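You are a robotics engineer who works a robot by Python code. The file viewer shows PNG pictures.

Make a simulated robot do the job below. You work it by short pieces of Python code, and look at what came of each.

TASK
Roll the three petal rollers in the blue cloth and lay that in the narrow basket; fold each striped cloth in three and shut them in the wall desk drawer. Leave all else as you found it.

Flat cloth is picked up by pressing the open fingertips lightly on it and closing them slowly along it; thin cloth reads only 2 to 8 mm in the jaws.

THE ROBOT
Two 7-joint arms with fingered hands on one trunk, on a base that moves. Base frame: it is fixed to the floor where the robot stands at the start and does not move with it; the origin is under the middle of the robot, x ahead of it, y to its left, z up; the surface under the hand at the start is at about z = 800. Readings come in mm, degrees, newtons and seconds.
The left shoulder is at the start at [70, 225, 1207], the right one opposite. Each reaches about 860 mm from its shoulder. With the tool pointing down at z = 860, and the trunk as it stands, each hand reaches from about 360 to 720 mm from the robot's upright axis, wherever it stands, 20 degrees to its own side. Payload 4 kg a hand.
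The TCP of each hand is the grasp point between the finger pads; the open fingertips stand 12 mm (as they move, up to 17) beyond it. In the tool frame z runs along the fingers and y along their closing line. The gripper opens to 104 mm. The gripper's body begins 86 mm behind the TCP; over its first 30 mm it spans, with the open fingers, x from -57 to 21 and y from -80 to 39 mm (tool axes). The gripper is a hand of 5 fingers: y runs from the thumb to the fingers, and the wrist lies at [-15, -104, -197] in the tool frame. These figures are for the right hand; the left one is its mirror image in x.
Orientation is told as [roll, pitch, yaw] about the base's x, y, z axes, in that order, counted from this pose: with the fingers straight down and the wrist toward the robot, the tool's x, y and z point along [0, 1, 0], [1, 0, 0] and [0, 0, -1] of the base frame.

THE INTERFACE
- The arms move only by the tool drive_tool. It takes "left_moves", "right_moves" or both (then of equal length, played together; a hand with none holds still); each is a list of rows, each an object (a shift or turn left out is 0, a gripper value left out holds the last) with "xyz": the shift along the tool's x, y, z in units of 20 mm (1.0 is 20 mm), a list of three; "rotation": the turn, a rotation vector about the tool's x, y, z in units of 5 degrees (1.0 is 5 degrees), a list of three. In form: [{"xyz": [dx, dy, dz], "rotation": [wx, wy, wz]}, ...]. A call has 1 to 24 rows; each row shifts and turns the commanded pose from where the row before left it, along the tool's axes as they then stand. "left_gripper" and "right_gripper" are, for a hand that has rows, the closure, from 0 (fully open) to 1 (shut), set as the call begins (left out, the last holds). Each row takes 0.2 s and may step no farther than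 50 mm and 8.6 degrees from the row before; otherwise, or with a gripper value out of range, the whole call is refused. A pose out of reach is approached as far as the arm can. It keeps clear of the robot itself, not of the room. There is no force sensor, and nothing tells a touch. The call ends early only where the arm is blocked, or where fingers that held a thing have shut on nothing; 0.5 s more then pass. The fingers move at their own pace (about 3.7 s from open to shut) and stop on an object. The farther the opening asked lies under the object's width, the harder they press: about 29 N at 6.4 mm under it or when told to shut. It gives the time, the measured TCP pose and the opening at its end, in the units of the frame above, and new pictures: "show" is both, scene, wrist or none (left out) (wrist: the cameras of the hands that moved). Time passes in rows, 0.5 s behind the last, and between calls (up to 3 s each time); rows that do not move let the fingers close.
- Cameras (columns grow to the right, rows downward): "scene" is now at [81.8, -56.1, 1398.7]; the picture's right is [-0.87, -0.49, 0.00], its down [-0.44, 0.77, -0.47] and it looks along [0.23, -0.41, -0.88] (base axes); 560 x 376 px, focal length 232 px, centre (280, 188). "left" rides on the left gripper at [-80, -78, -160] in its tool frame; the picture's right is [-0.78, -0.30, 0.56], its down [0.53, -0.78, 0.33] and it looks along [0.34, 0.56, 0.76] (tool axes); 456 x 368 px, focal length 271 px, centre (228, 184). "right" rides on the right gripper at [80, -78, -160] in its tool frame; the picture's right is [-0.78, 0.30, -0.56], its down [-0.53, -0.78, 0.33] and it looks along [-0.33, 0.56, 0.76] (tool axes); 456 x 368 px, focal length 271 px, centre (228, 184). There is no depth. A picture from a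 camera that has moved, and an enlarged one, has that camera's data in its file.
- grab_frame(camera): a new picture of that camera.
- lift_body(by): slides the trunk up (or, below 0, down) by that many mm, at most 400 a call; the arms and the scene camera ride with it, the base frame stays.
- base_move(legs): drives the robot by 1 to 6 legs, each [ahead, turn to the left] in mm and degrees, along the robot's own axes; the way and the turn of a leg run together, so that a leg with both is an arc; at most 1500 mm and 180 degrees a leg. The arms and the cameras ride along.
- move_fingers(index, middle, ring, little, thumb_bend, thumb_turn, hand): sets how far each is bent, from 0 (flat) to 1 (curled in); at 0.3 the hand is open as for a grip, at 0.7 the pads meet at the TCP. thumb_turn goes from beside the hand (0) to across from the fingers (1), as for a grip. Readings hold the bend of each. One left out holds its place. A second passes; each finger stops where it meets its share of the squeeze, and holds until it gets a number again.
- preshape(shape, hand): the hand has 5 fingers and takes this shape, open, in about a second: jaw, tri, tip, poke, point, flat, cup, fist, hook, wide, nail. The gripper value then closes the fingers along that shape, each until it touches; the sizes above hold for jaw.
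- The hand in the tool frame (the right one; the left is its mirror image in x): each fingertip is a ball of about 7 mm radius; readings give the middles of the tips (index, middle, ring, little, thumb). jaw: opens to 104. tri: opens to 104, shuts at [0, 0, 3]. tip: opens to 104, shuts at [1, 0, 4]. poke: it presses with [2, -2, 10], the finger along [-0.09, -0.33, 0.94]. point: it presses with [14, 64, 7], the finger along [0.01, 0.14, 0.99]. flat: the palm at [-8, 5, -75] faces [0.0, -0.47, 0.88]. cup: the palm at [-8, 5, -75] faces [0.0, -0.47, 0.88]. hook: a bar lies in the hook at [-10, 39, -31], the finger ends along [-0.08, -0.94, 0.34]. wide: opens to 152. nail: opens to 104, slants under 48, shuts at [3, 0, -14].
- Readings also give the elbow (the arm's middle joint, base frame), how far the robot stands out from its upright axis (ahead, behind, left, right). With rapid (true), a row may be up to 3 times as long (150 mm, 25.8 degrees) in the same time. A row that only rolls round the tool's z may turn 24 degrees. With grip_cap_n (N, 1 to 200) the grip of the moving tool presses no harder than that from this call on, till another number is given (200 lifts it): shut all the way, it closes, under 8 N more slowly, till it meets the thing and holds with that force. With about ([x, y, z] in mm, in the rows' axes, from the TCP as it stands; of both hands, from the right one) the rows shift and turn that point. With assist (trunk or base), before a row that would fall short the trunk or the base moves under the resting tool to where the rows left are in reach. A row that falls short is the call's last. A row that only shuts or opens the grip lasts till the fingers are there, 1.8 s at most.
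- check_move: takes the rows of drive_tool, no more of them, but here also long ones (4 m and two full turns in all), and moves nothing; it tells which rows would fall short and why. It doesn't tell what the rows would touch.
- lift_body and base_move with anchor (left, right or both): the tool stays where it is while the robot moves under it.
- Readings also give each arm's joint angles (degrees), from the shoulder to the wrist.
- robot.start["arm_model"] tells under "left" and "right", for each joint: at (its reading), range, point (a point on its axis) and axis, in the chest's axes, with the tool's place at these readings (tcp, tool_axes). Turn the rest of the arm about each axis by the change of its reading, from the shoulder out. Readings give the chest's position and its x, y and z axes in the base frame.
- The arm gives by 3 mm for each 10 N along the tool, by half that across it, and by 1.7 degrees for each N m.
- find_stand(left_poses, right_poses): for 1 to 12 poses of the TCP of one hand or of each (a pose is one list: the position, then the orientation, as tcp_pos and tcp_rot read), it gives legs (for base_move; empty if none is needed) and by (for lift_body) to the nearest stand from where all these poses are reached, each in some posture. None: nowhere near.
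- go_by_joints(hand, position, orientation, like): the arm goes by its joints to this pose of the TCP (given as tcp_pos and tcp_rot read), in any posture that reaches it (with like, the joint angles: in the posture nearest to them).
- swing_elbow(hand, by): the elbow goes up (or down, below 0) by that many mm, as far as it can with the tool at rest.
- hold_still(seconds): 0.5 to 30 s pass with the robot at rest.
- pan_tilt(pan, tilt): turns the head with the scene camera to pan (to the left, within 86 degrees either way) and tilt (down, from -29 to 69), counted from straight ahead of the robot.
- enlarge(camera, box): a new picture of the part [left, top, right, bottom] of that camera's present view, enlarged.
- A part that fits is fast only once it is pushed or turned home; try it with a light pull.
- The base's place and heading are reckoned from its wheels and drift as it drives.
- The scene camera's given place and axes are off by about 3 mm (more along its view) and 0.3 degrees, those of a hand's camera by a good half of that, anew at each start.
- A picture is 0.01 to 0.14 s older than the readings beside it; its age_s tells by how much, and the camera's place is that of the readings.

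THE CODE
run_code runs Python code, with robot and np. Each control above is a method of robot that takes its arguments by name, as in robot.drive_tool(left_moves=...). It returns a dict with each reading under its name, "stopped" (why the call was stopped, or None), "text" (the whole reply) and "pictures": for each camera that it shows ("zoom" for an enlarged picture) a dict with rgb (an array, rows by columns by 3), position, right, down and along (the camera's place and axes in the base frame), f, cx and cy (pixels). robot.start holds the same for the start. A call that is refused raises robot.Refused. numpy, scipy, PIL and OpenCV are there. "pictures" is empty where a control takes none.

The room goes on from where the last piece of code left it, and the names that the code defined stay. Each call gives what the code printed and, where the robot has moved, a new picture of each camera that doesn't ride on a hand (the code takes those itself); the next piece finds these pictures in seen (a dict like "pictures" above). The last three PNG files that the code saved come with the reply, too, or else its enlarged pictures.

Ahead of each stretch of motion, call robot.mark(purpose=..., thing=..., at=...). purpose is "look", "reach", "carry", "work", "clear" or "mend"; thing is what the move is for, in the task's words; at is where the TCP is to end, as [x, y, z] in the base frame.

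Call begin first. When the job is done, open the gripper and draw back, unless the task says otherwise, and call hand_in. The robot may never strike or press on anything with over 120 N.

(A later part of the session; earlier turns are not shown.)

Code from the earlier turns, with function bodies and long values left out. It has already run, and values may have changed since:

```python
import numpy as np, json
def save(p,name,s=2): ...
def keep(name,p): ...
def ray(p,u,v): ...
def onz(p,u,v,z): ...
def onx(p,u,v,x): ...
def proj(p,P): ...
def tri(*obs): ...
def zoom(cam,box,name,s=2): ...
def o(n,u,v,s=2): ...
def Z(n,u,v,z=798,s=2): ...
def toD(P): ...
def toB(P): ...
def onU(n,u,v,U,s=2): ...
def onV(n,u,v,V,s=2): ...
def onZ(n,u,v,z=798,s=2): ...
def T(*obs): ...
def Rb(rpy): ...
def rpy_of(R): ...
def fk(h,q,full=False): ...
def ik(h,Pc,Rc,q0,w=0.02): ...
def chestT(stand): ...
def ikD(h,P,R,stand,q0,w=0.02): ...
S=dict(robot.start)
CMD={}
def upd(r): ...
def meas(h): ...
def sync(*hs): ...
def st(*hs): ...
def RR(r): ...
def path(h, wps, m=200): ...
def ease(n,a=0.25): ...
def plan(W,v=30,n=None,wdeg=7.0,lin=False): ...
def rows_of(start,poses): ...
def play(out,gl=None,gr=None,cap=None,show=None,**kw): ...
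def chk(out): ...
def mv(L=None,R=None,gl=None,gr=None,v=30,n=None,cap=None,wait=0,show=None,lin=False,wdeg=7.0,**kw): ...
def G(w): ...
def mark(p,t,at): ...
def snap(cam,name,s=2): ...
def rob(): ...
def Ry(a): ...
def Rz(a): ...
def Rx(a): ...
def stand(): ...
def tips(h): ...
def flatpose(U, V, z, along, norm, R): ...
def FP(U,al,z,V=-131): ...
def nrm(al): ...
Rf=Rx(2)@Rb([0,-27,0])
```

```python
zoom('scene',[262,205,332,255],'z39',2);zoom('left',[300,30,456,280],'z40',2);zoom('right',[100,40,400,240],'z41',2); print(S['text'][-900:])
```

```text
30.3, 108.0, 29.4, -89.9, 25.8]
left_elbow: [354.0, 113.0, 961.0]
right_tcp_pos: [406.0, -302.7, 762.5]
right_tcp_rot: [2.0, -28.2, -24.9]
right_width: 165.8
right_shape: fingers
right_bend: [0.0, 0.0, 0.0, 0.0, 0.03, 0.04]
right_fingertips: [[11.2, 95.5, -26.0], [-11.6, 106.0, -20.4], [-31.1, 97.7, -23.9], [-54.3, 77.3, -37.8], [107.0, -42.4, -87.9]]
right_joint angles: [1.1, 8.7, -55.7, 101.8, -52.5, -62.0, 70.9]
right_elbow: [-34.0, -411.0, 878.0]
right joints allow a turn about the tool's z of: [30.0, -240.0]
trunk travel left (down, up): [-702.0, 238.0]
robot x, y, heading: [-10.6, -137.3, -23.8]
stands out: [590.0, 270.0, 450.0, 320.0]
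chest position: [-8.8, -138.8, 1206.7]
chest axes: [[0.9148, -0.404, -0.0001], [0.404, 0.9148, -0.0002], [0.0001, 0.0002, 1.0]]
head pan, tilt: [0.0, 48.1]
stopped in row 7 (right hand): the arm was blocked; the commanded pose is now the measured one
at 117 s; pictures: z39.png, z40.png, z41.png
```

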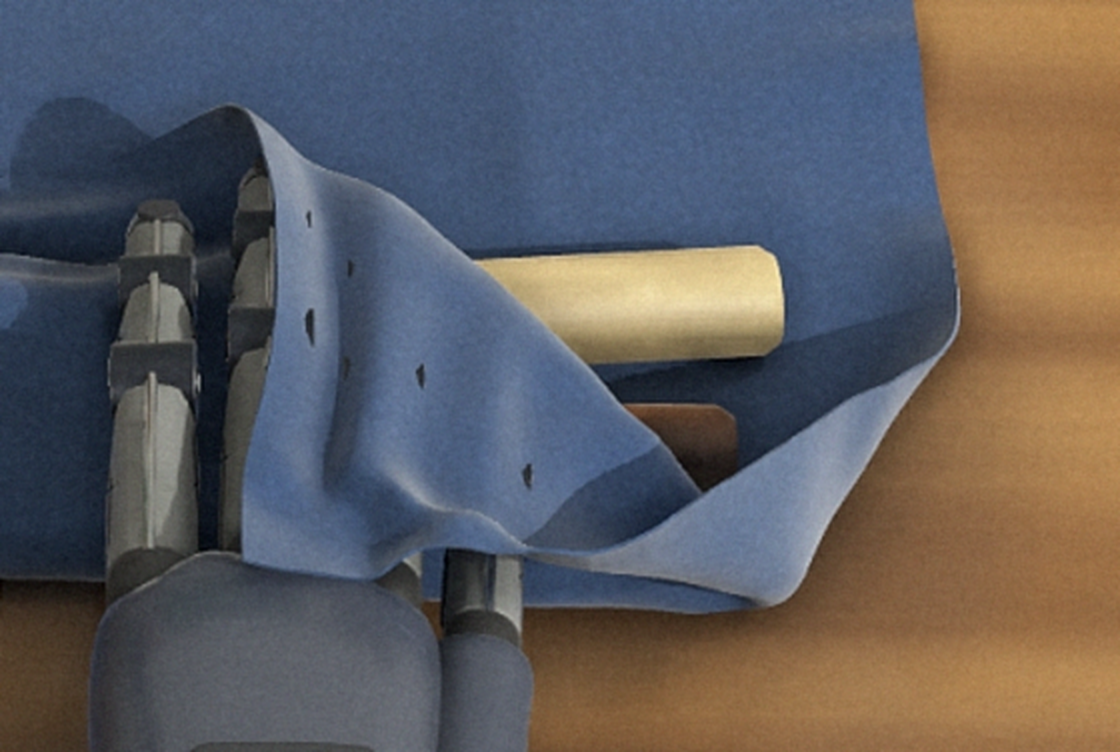

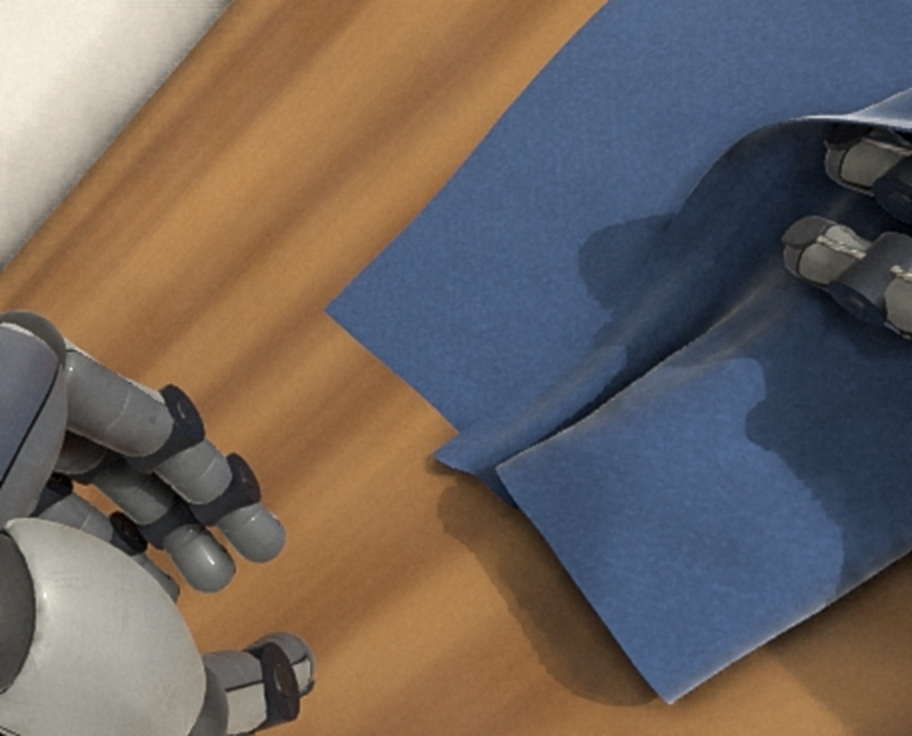

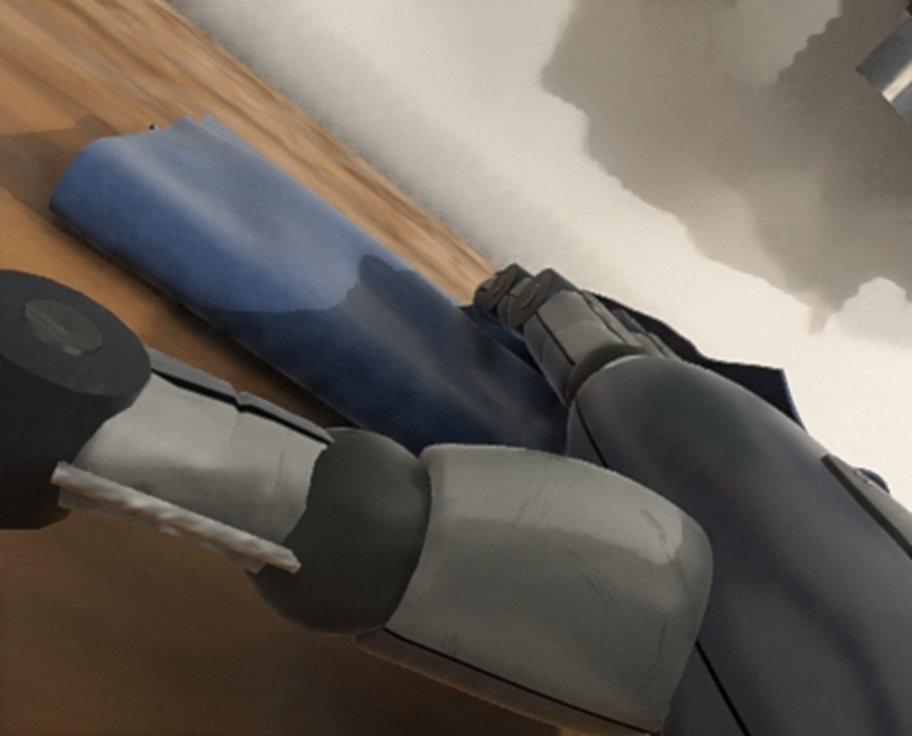

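```python
def tipP(U,V,z,R,h='right',i=1): return np.array([U,V,z])-R@np.array(S[h+'_fingertips'][i])
R1=Rx(2)@Rb([0,-24,-1]);R2=Rx(2)@Rb([0,-14,-3])
mark('mend','blue cloth: flap back over the rollers',tipP(625,-160,838,R2))
mv(R=[(tipP(579,-126,841,R1),R1),(tipP(622,-158,840,R2),R2)],v=10); st('right'); print(tips('right'))
snap('left','l29'); snap('right','r29'); zoom('scene',[215,170,345,270],'z42',2);
```

```text
right P [ 525.3 -139.9  795.6] rpy [  2.1 -14.1  -3.1] err [ 0.5 -0.2  0.4] w 165.8 q [ 10.   9. -49. 108. -26. -76.  56.] elb [ 190.1 -392.6  886. ]
t 119.8 stopped None chest [  48.4 -130.5 1207.1]
[[ 612.8 -133.7  844.3]
 [ 622.5 -157.5  840.8]
 [ 612.7 -176.7  841.5]
 [ 588.9 -199.5  850.6]
 [ 467.6  -32.9  874.3]]
at 120 s; pictures: scene, l29.png, r29.png, z42.png
```

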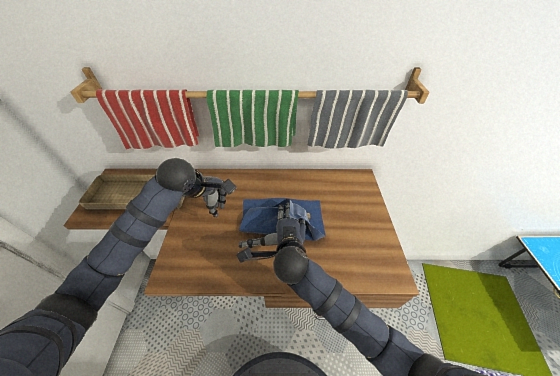

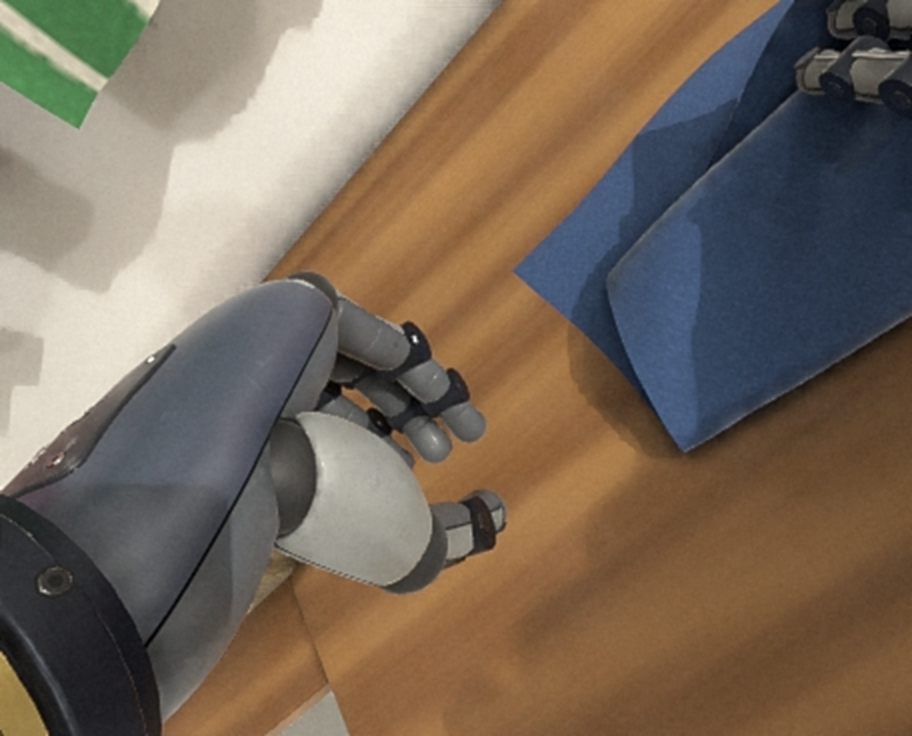

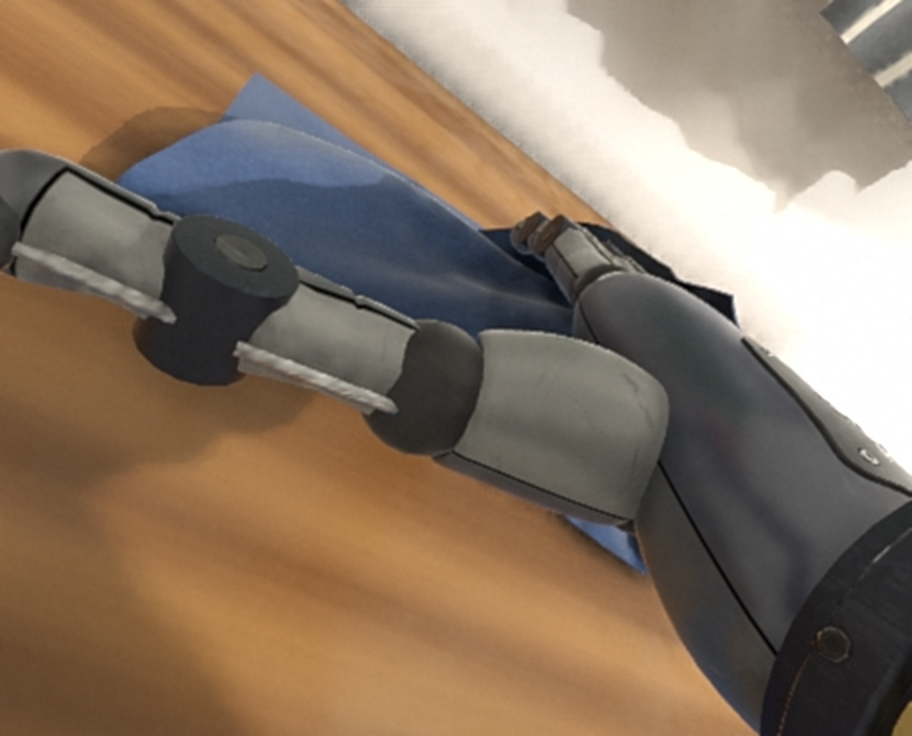

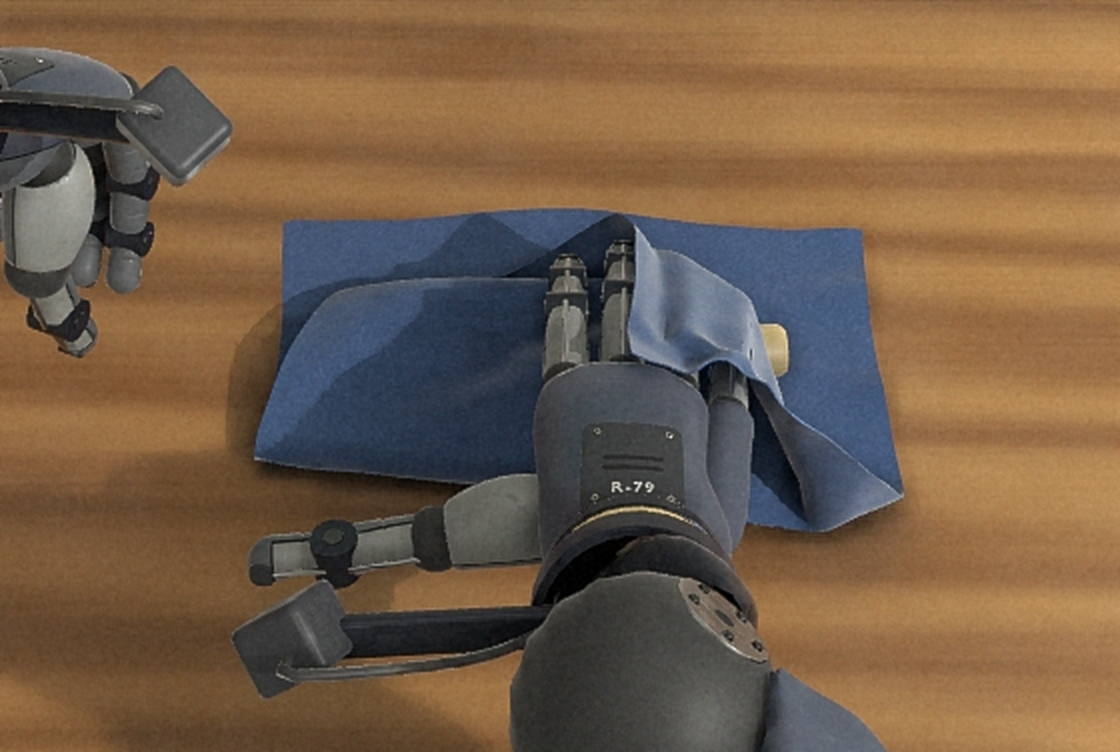

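```python
Rs_=[Rb([1,a,-2]) for a in (0,14,28,40)]
out=plan({'right':[(tipP(622+i,-160,841+1.5*i,R_),R_) for i,R_ in enumerate(Rs_)]},v=24,wdeg=5)
c=chk(out); print(c['text'])
if 'would fall short' not in c['text']:
    mark('mend','blue cloth: drop the corner off the fingers',out['right'][-1][0]); play(out); st('right'); print(tips('right'))
snap('left','l30'); snap('right','r30'); zoom('scene',[215,160,345,260],'z43',2);
```

```text
every row is in reach
right fingertips at the last pose, as now bent (base frame): [[513.0, -377.0, 856.0], [507.0, -400.0, 846.0], [494.0, -417.0, 854.0], [479.0, -436.0, 878.0], [495.0, -265.0, 995.0]]
right P [ 531.9 -144.9  898.2] rpy [ 1.2 40.1 -1.6] err [ 0.6 -0.1  0. ] w 165.8 q [  54.   10.  -53.   83.   52. -110.   58.] elb [ 392.3 -396.7 1025. ]
t 123.2 stopped None chest [  48.7 -130.5 1206.4]
[[ 622.4 -136.   856. ]
 [ 625.6 -159.5  845.3]
 [ 620.7 -179.   853. ]
 [ 615.6 -202.9  876.8]
 [ 560.5  -40.5  994.4]]
at 123 s; pictures: scene, l30.png, r30.png, z43.png
```

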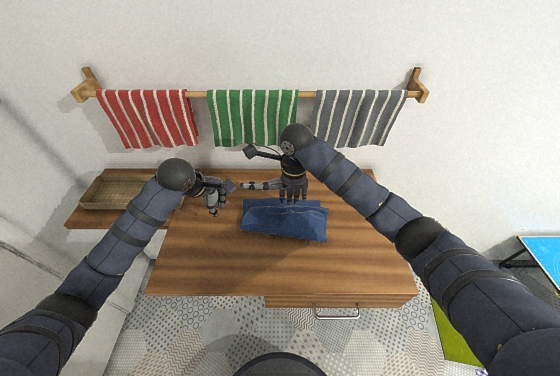

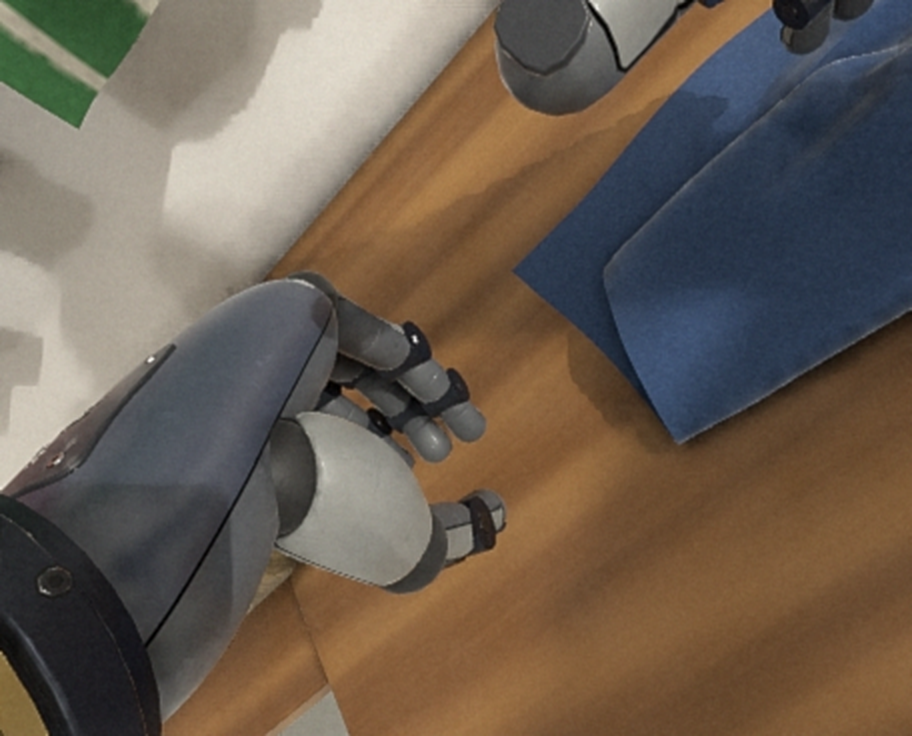

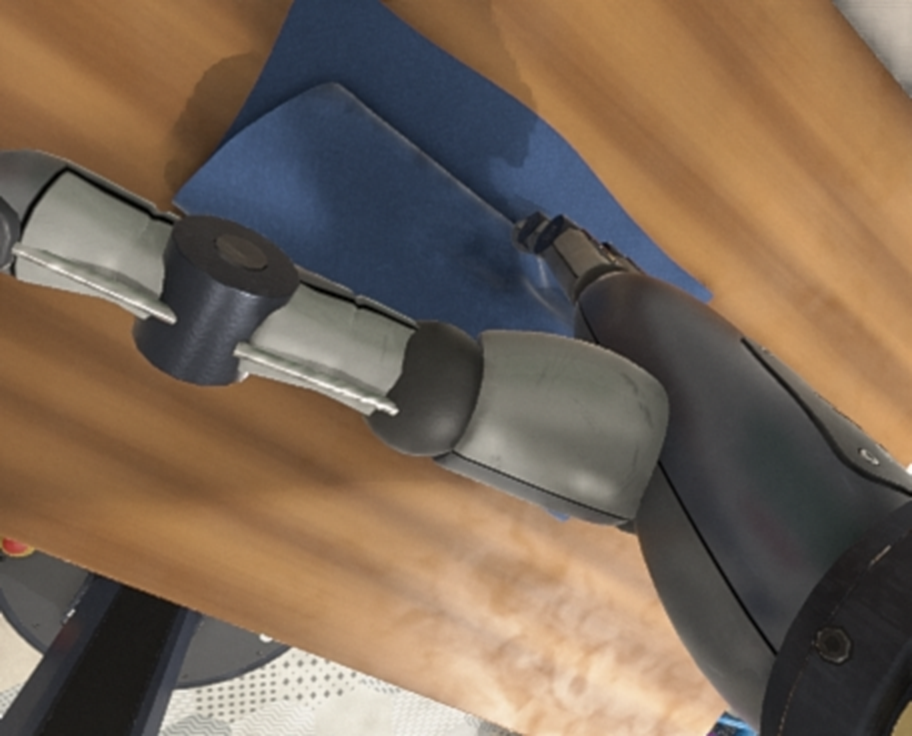

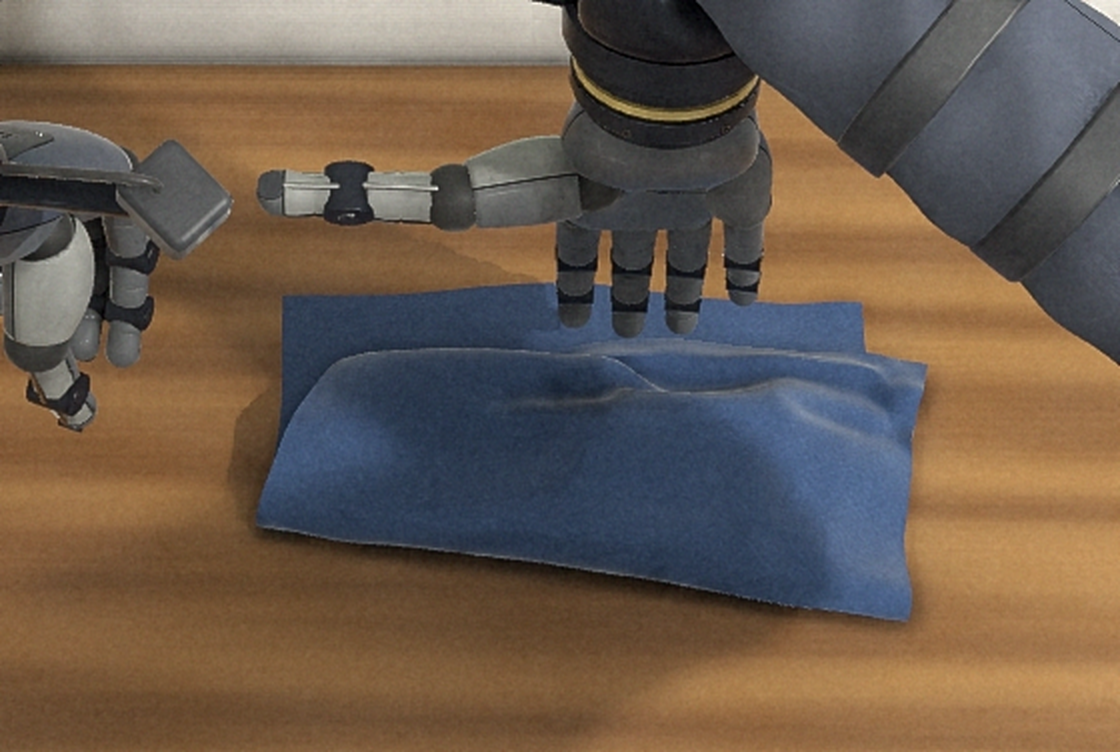

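```python
for k,(u,v) in {'corner':(926,364),'redge':(912,450),'rear R':(910,620),'rear L':(257,525),'tailR':(862,303),'tailR2':(866,350),'tailL':(283,296),'edge mid':(700,342),'edge r':(820,352)}.items(): print(k,onZ('z43',u,v,803))
print('hoop',T(o('z43',352,355),o('l30',604,270),o('r30',333,84)))
zoom('scene',[285,195,340,250],'z44',2)
```

```text
corner [ 638.1 -288.6  803. ]
redge [ 593.1 -276.6  803. ]
rear R [ 513.8 -265.4  803. ]
rear L [555.7  -5.8 803. ]
tailR [ 672.2 -264.5  803. ]
tailR2 [ 645.7 -263.2  803. ]
tailL [675.4  -3.3 803. ]
edge mid [ 649.9 -190.4  803. ]
edge r [ 644.5 -242.9  803. ]
hoop (array([633.6, -37.6, 812.1]), [2.1, 3.4, 2.8])
at 123 s; pictures: z44.png
```

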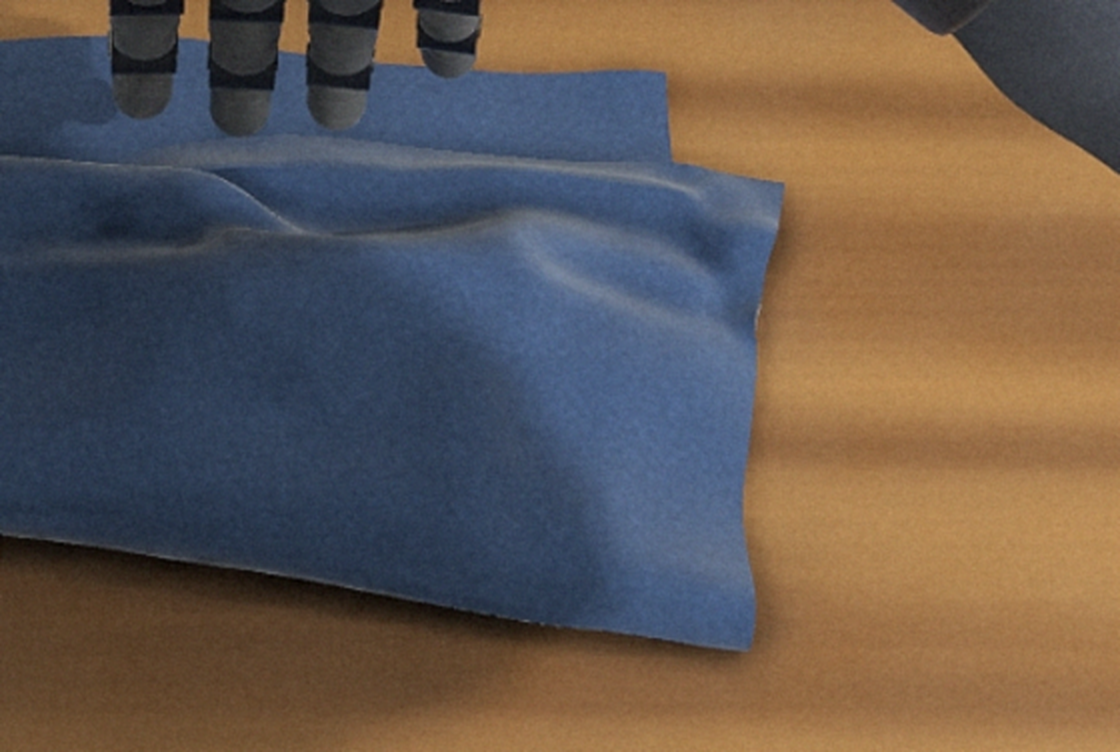

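```python
Rc=Rb([0,-1.5,-10])
mark('mend','blue cloth: flap corner',(614,-275,810))
mv(R=[((580,-230,880),Rb([0,12,-6])),((612,-272,852),Rc)],v=26)
upd(robot.preshape(shape='jaw',hand='right')); print(S['right_width'])
mv(R=[((614,-275,822),Rc)],gr=G(25),n=14); st('right'); print(tips('right'))
snap('right','r31'); zoom('scene',[285,190,350,250],'z45',2);
```

```text
99.9
right P [ 614.5 -274.7  822. ] rpy [ 0.1 -1.3 -9.6] err [0.5 0.3 0. ] w 24.0 q [ 42.  33. -61. 101.  17. -80.  67.] elb [ 318.8 -519.2 1001. ]
t 130.7 stopped None chest [  48.5 -130.6 1206.9]
[[ 634.2 -271.9  818.7]
 [ 632.8 -289.1  818. ]
 [ 629.9 -304.3  822.7]
 [ 628.6 -320.1  834.6]
 [ 594.7 -270.7  818.3]]
at 131 s; pictures: scene, r31.png, z45.png
```

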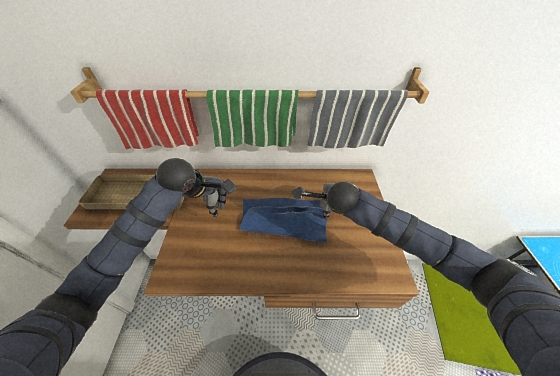

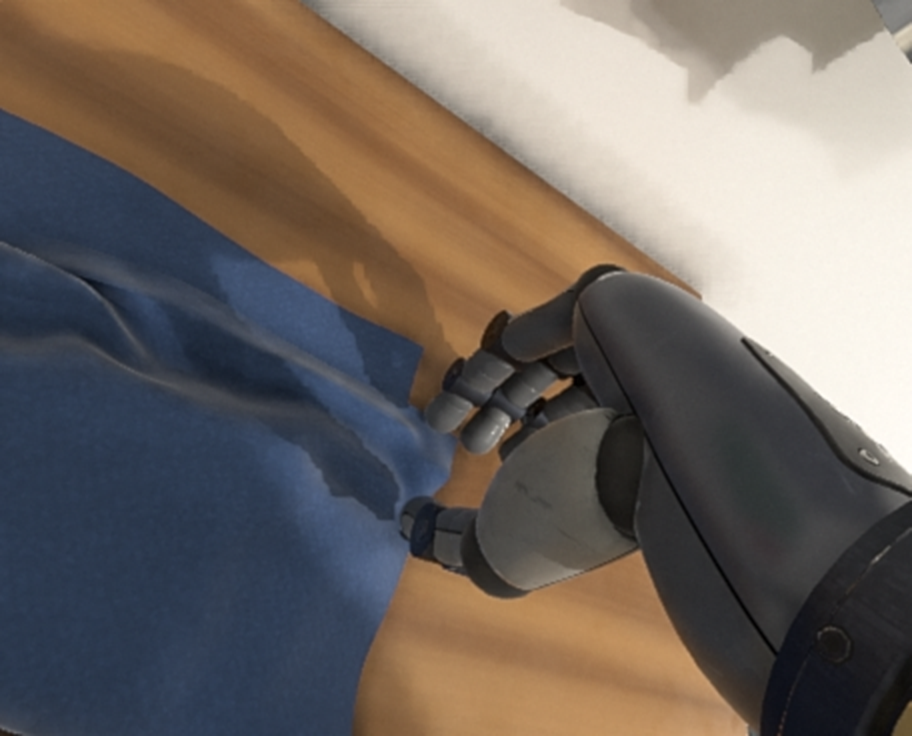

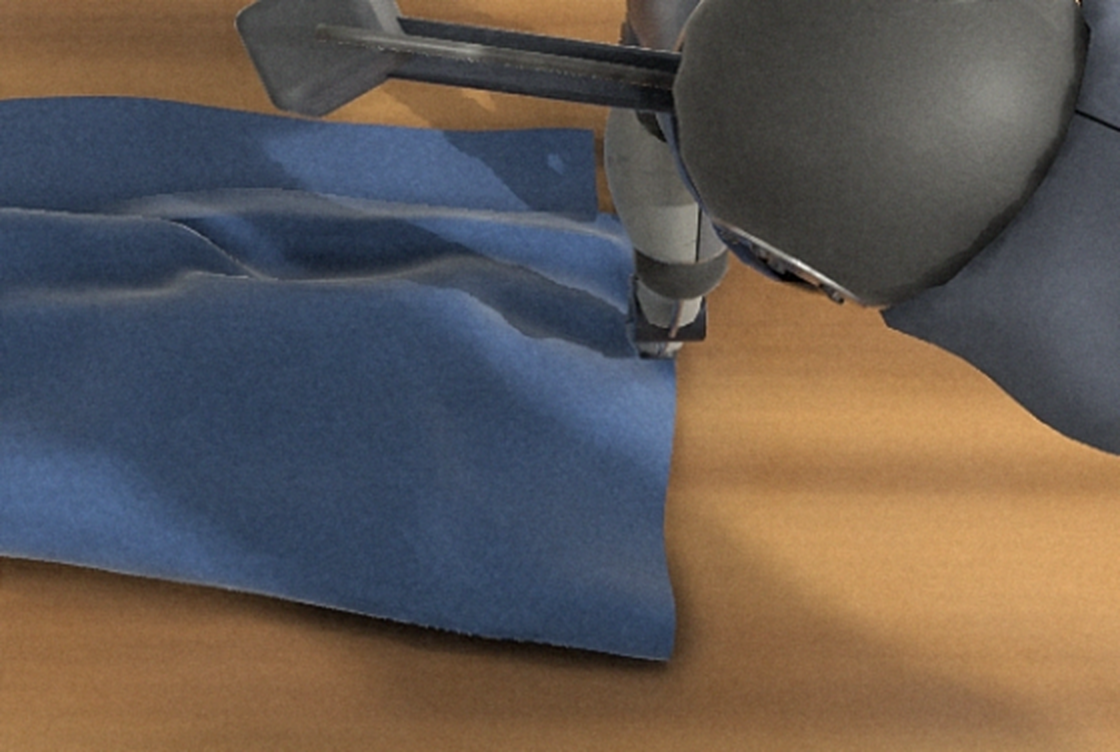

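```python
mv(R=[((613,-274,809),Rc)],n=2)
mv(R=[(CMD['right'][0],)],gr=1,cap=20,n=1); st('right'); print(tips('right'))
mark('mend','blue cloth: open the flap',(590,-270,850))
mv(R=[((608,-274,826),),((590,-270,852),)],v=12); st('right')
snap('right','r32'); snap('left','l32'); zoom('scene',[215,170,345,270],'z46',2);
```

```text
right P [ 613.9 -272.8  811.3] rpy [ 0.2 -1.4 -9.5] err [0.9 1.2 2.3] w 0.0 q [ 41.  32. -61. 100.  16. -78.  68.] elb [ 315.7 -517.3  996. ]
t 133.5 stopped None chest [  48.1 -130.5 1206.9]
[[ 619.1 -265.4  807.1]
 [ 615.1 -283.7  807.7]
 [ 609.  -299.3  811.5]
 [ 607.6 -315.5  824.2]
 [ 614.7 -275.3  810.7]]
right P [ 590.5 -269.8  852.5] rpy [ 0.1 -1.3 -9.6] err [0.5 0.2 0.5] w 0.0 q [ 43.  35. -60. 109.  18. -86.  69.] elb [ 317.5 -528.5 1007. ]
t 135.3 stopped None chest [  48.5 -130.7 1206.7]
at 136 s; pictures: scene, r32.png, l32.png, z46.png
```

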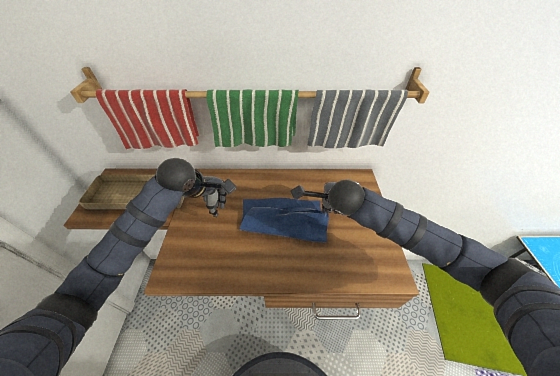

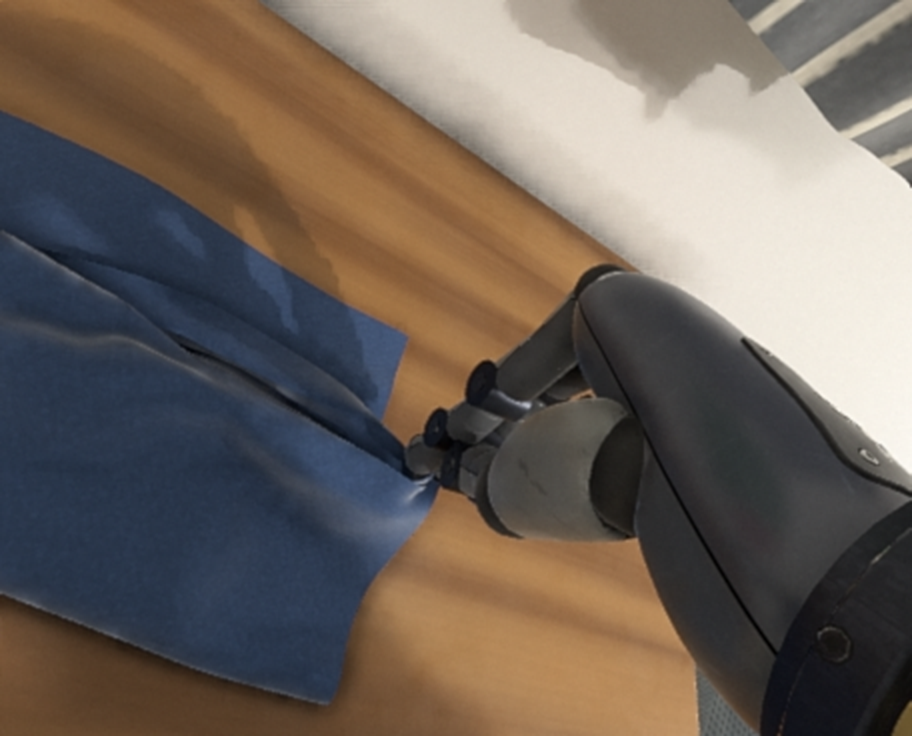

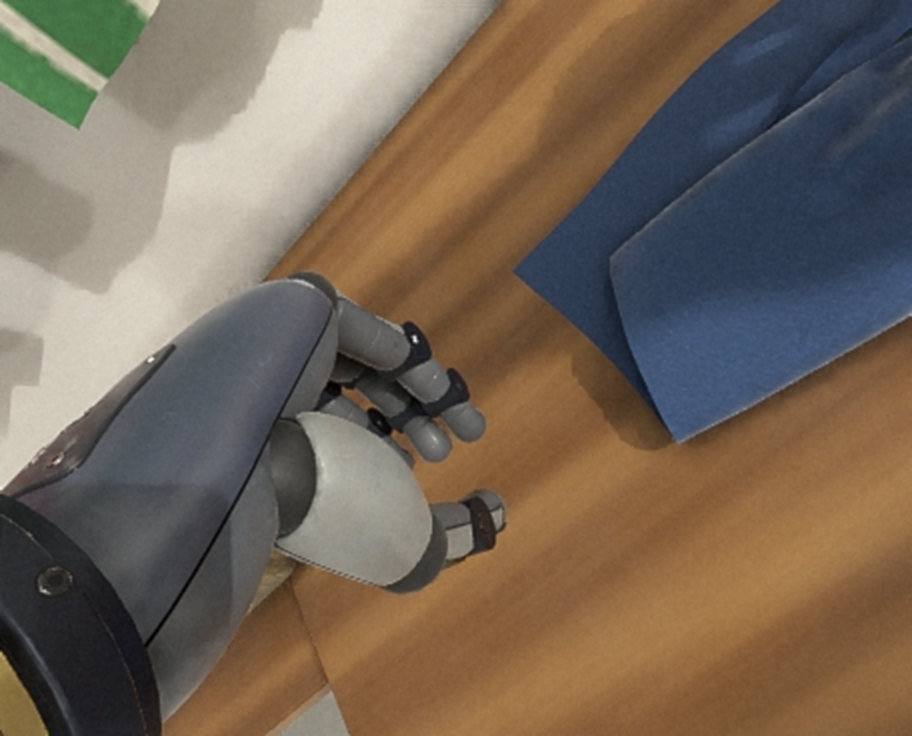

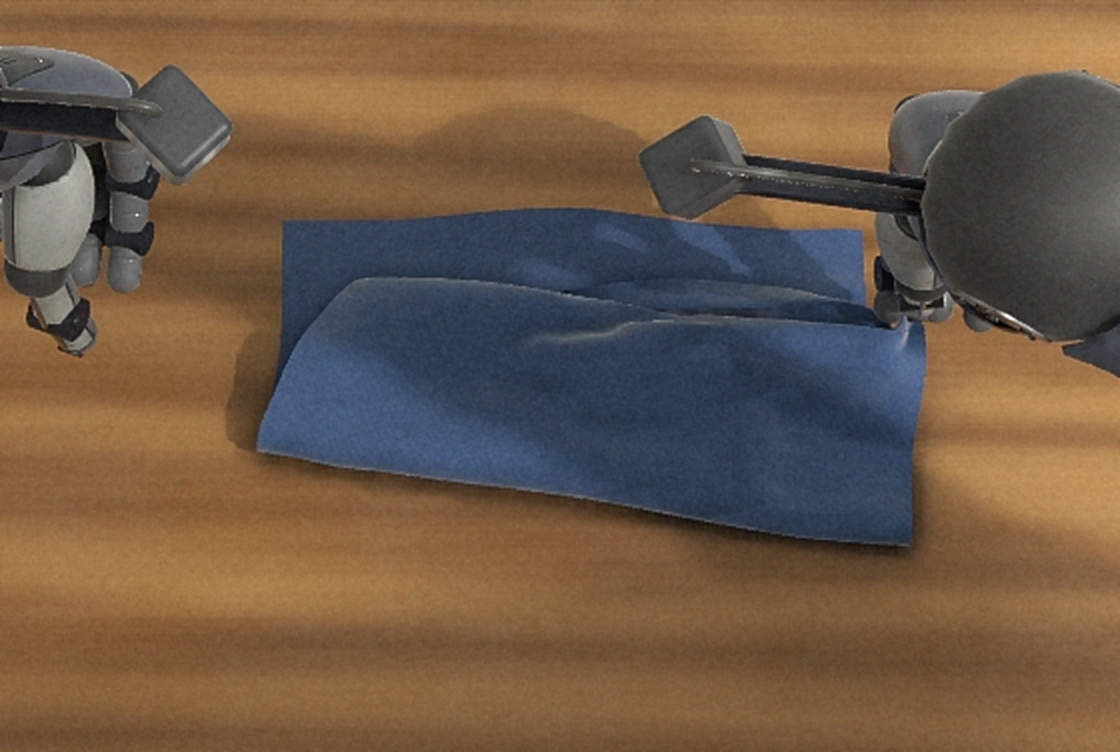

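```python
mark('mend','blue cloth: open the flap',(490,-268,905))
mv(R=[((555,-269,892),Rb([0,-10,-5])),((490,-268,905),Rb([0,-20,0]))],v=16); st('right')
snap('right','r33'); snap('left','l33'); zoom('scene',[215,170,365,290],'z47',2);
```

```text
right P [ 490.3 -268.   905.4] rpy [ -0.  -19.9   0.1] err [0.3 0.  0.4] w 0.0 q [ 33.  47. -68. 138.  -7. -88.  75.] elb [ 256.4 -583.1 1009. ]
t 138.1 stopped None chest [  48.5 -130.7 1206. ]
at 138 s; pictures: scene, r33.png, l33.png, z47.png
```

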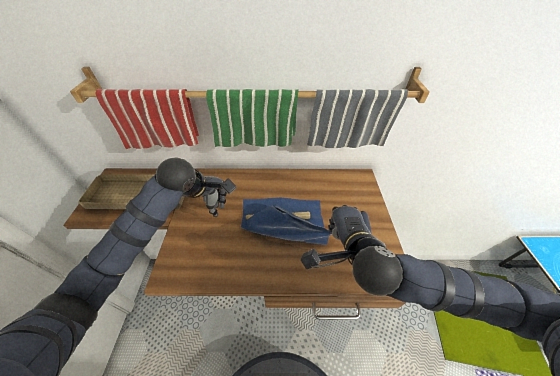

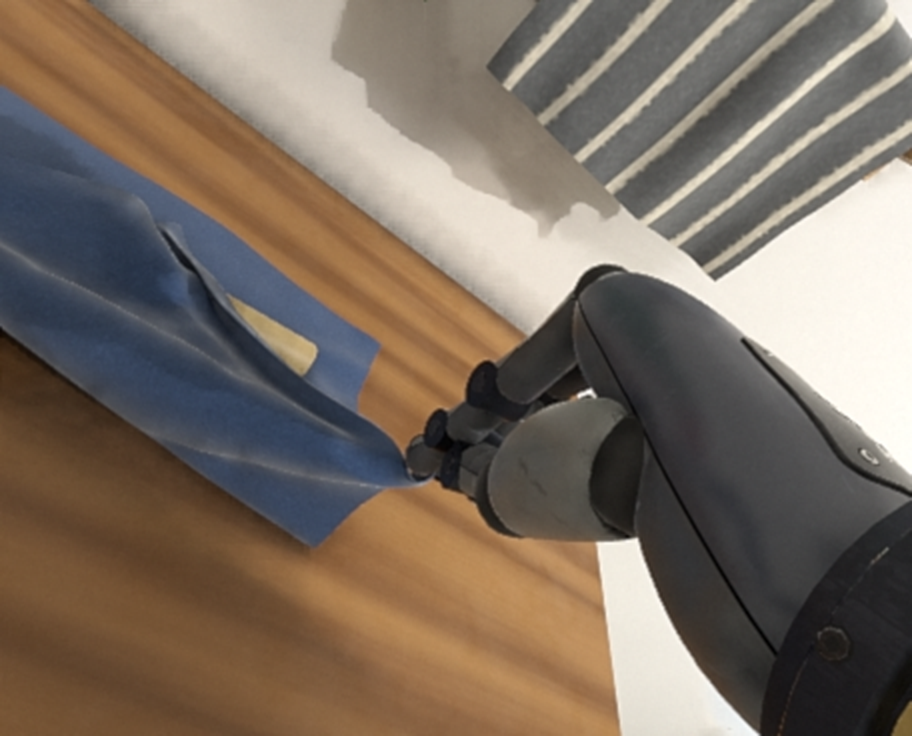

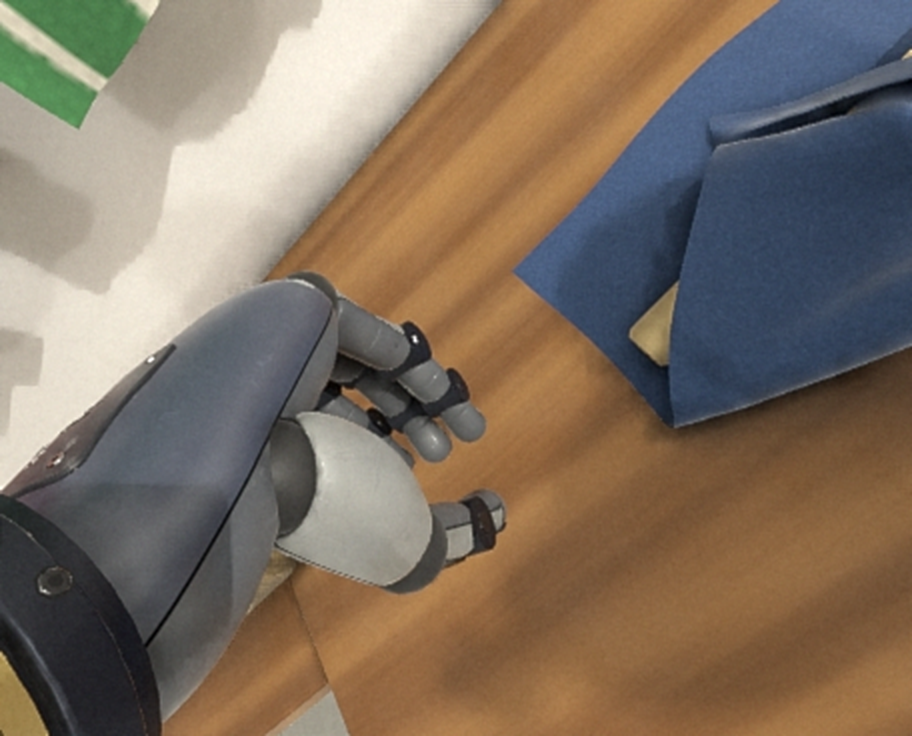

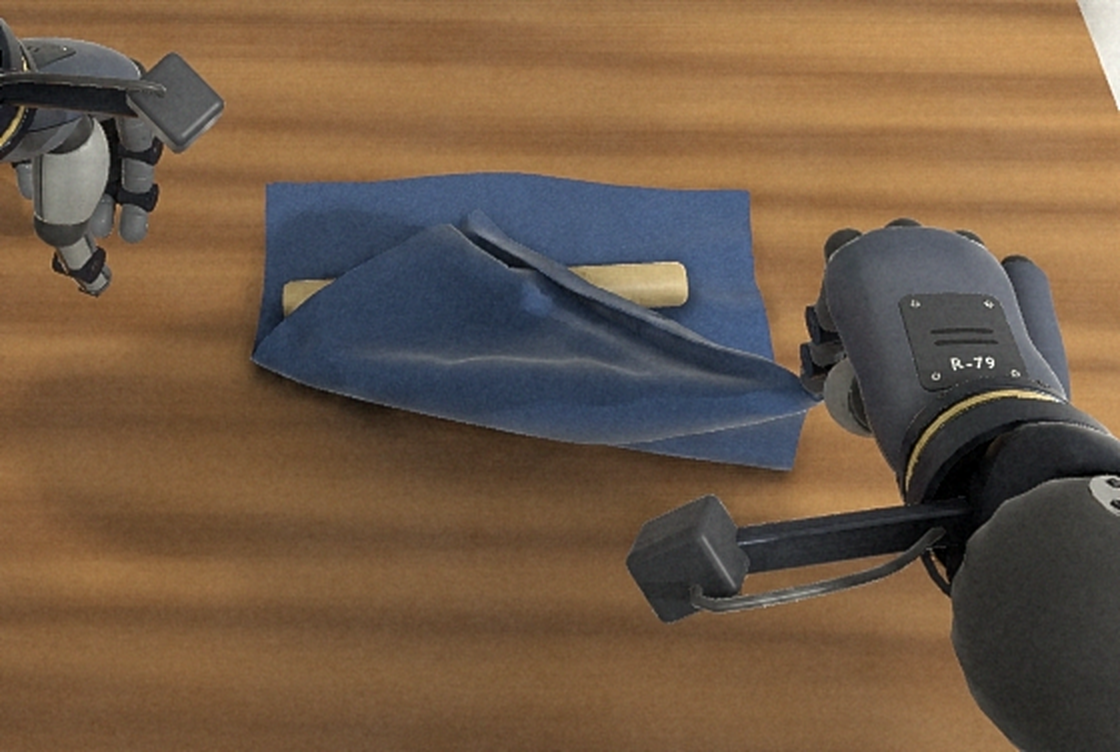

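```python
print('T1',T(o('z47',450,226),o('l33',717,147)),T(o('z47',450,226),o('l33',717,147),o('r33',135,195)))
print('T2',T(o('z47',475,212),o('l33',712,122)))
print('yellow',onZ('z47',284,300,812),onZ('z47',686,283,812),onZ('l33',645,345,812),onZ('r33',308,360,812))
print('Lfold',T(o('z47',252,358),o('l33',675,427)))
zoom('left',[310,20,456,230],'z48',2);zoom('scene',[240,195,310,245],'z49',2);zoom('right',[20,70,180,200],'z50',2);
```

```text
T1 (array([ 640.6, -103.9,  810.6]), [0.3, 0.4]) (array([ 635.4, -101.9,  819. ]), [2.5, 1.8, 1.6])
T2 (array([ 659.9, -116.5,  797.2]), [0.6, 0.8])
yellow [593.2 -22.3 812. ] [ 604.2 -224.1  812. ] [593.7 -24.5 812. ] [ 604.9 -224.   812. ]
Lfold (array([559.8, -10.4, 811.4]), [0.3, 0.3])
at 138 s; pictures: z48.png, z49.png, z50.png
```

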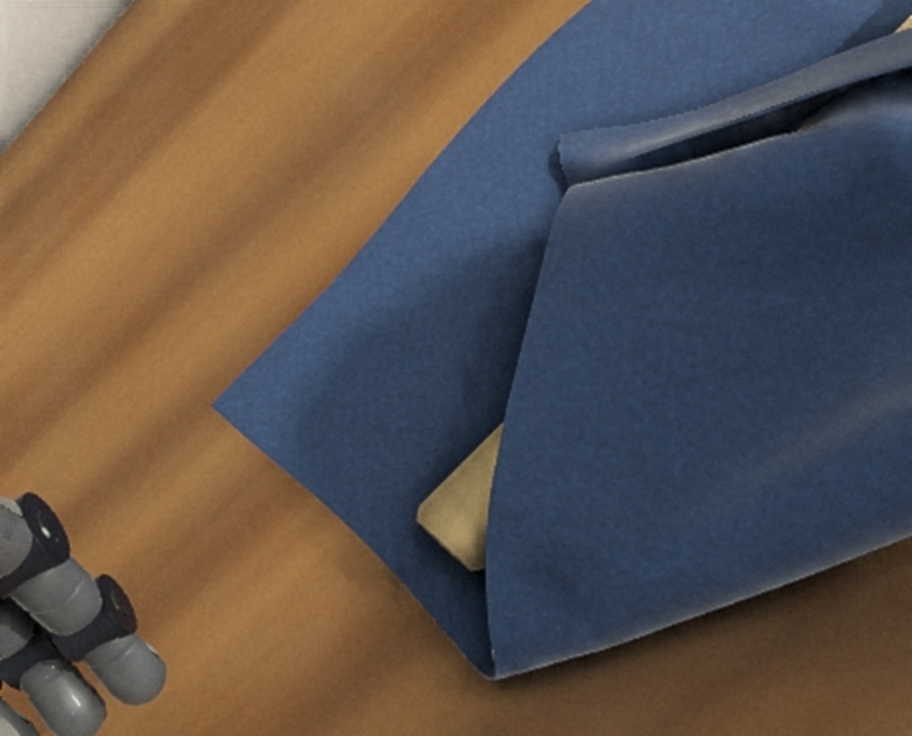

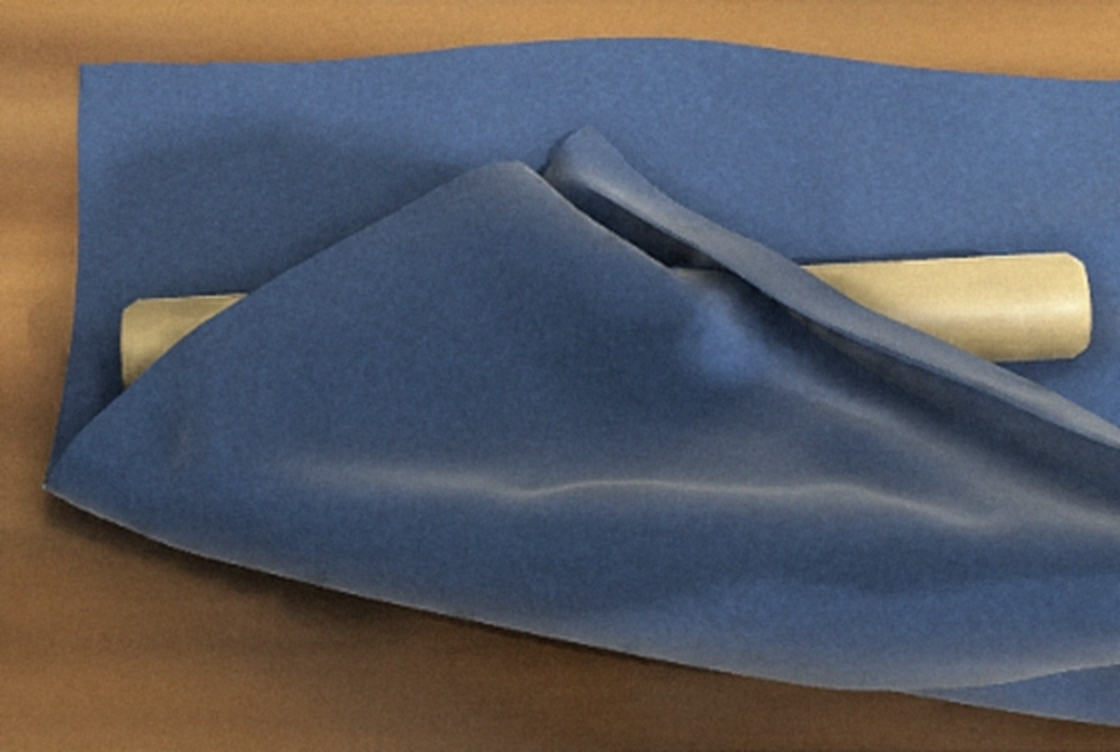

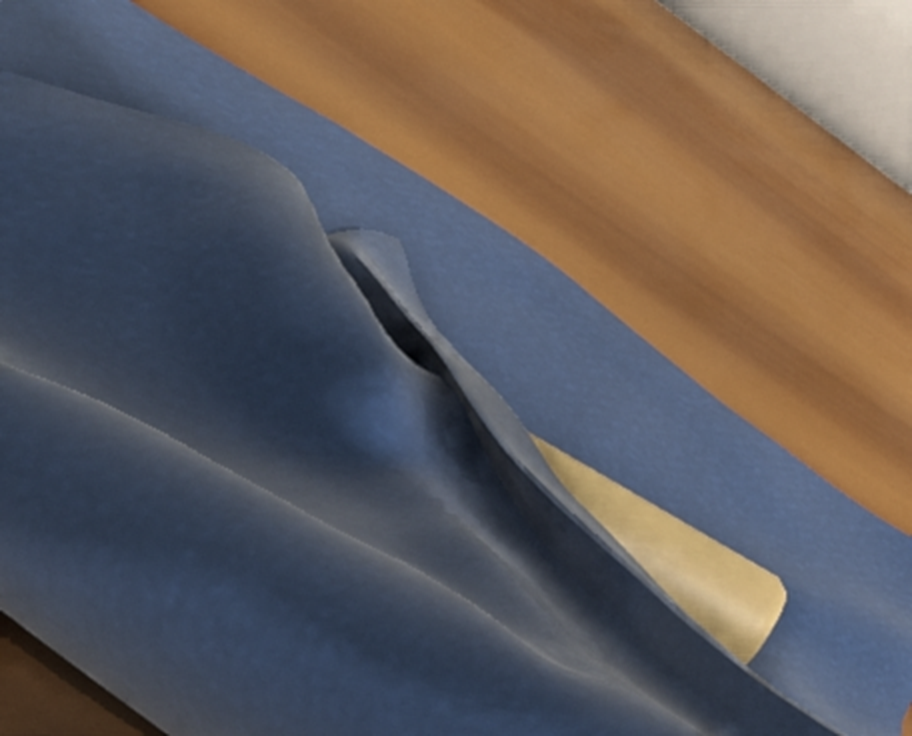

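```python
Rl=Rb([0,8,-30])
out=plan({'left':[((625,-50,868),Rb([0,8,-22])),((644,-118,846),Rl),((645,-120,832),Rl)]},v=24)
c=chk(out); print(c['text'])
if 'would fall short' not in c['text']:
    mark('mend','blue cloth: left flap corner',(645,-120,818)); play(out,gl=G(30)); st('left'); print(tips('left'))
snap('right','r34'); snap('left','l34');
```

```text
every row is in reach
left fingertips at the last pose, as now bent (base frame): [[544.0, -388.0, 826.0], [558.0, -379.0, 826.0], [572.0, -370.0, 830.0], [585.0, -363.0, 842.0], [530.0, -358.0, 832.0]]
left P [ 643.9 -121.   832. ] rpy [  0.2   8.2 -29.9] err [-1.1 -1.   0. ] w 30.5 q [ 43.   7. -44.  78.  28. -77.  12.] elb [352.4 123.  975. ]
t 141.2 stopped None chest [  48.5 -130.8 1206. ]
[[ 658.8 -136.2  824.8]
 [ 667.6 -122.2  824.7]
 [ 677.6 -108.6  828.6]
 [ 687.1  -97.1  840.5]
 [ 623.9 -110.1  832.6]]
at 141 s; pictures: scene, r34.png, l34.png
```

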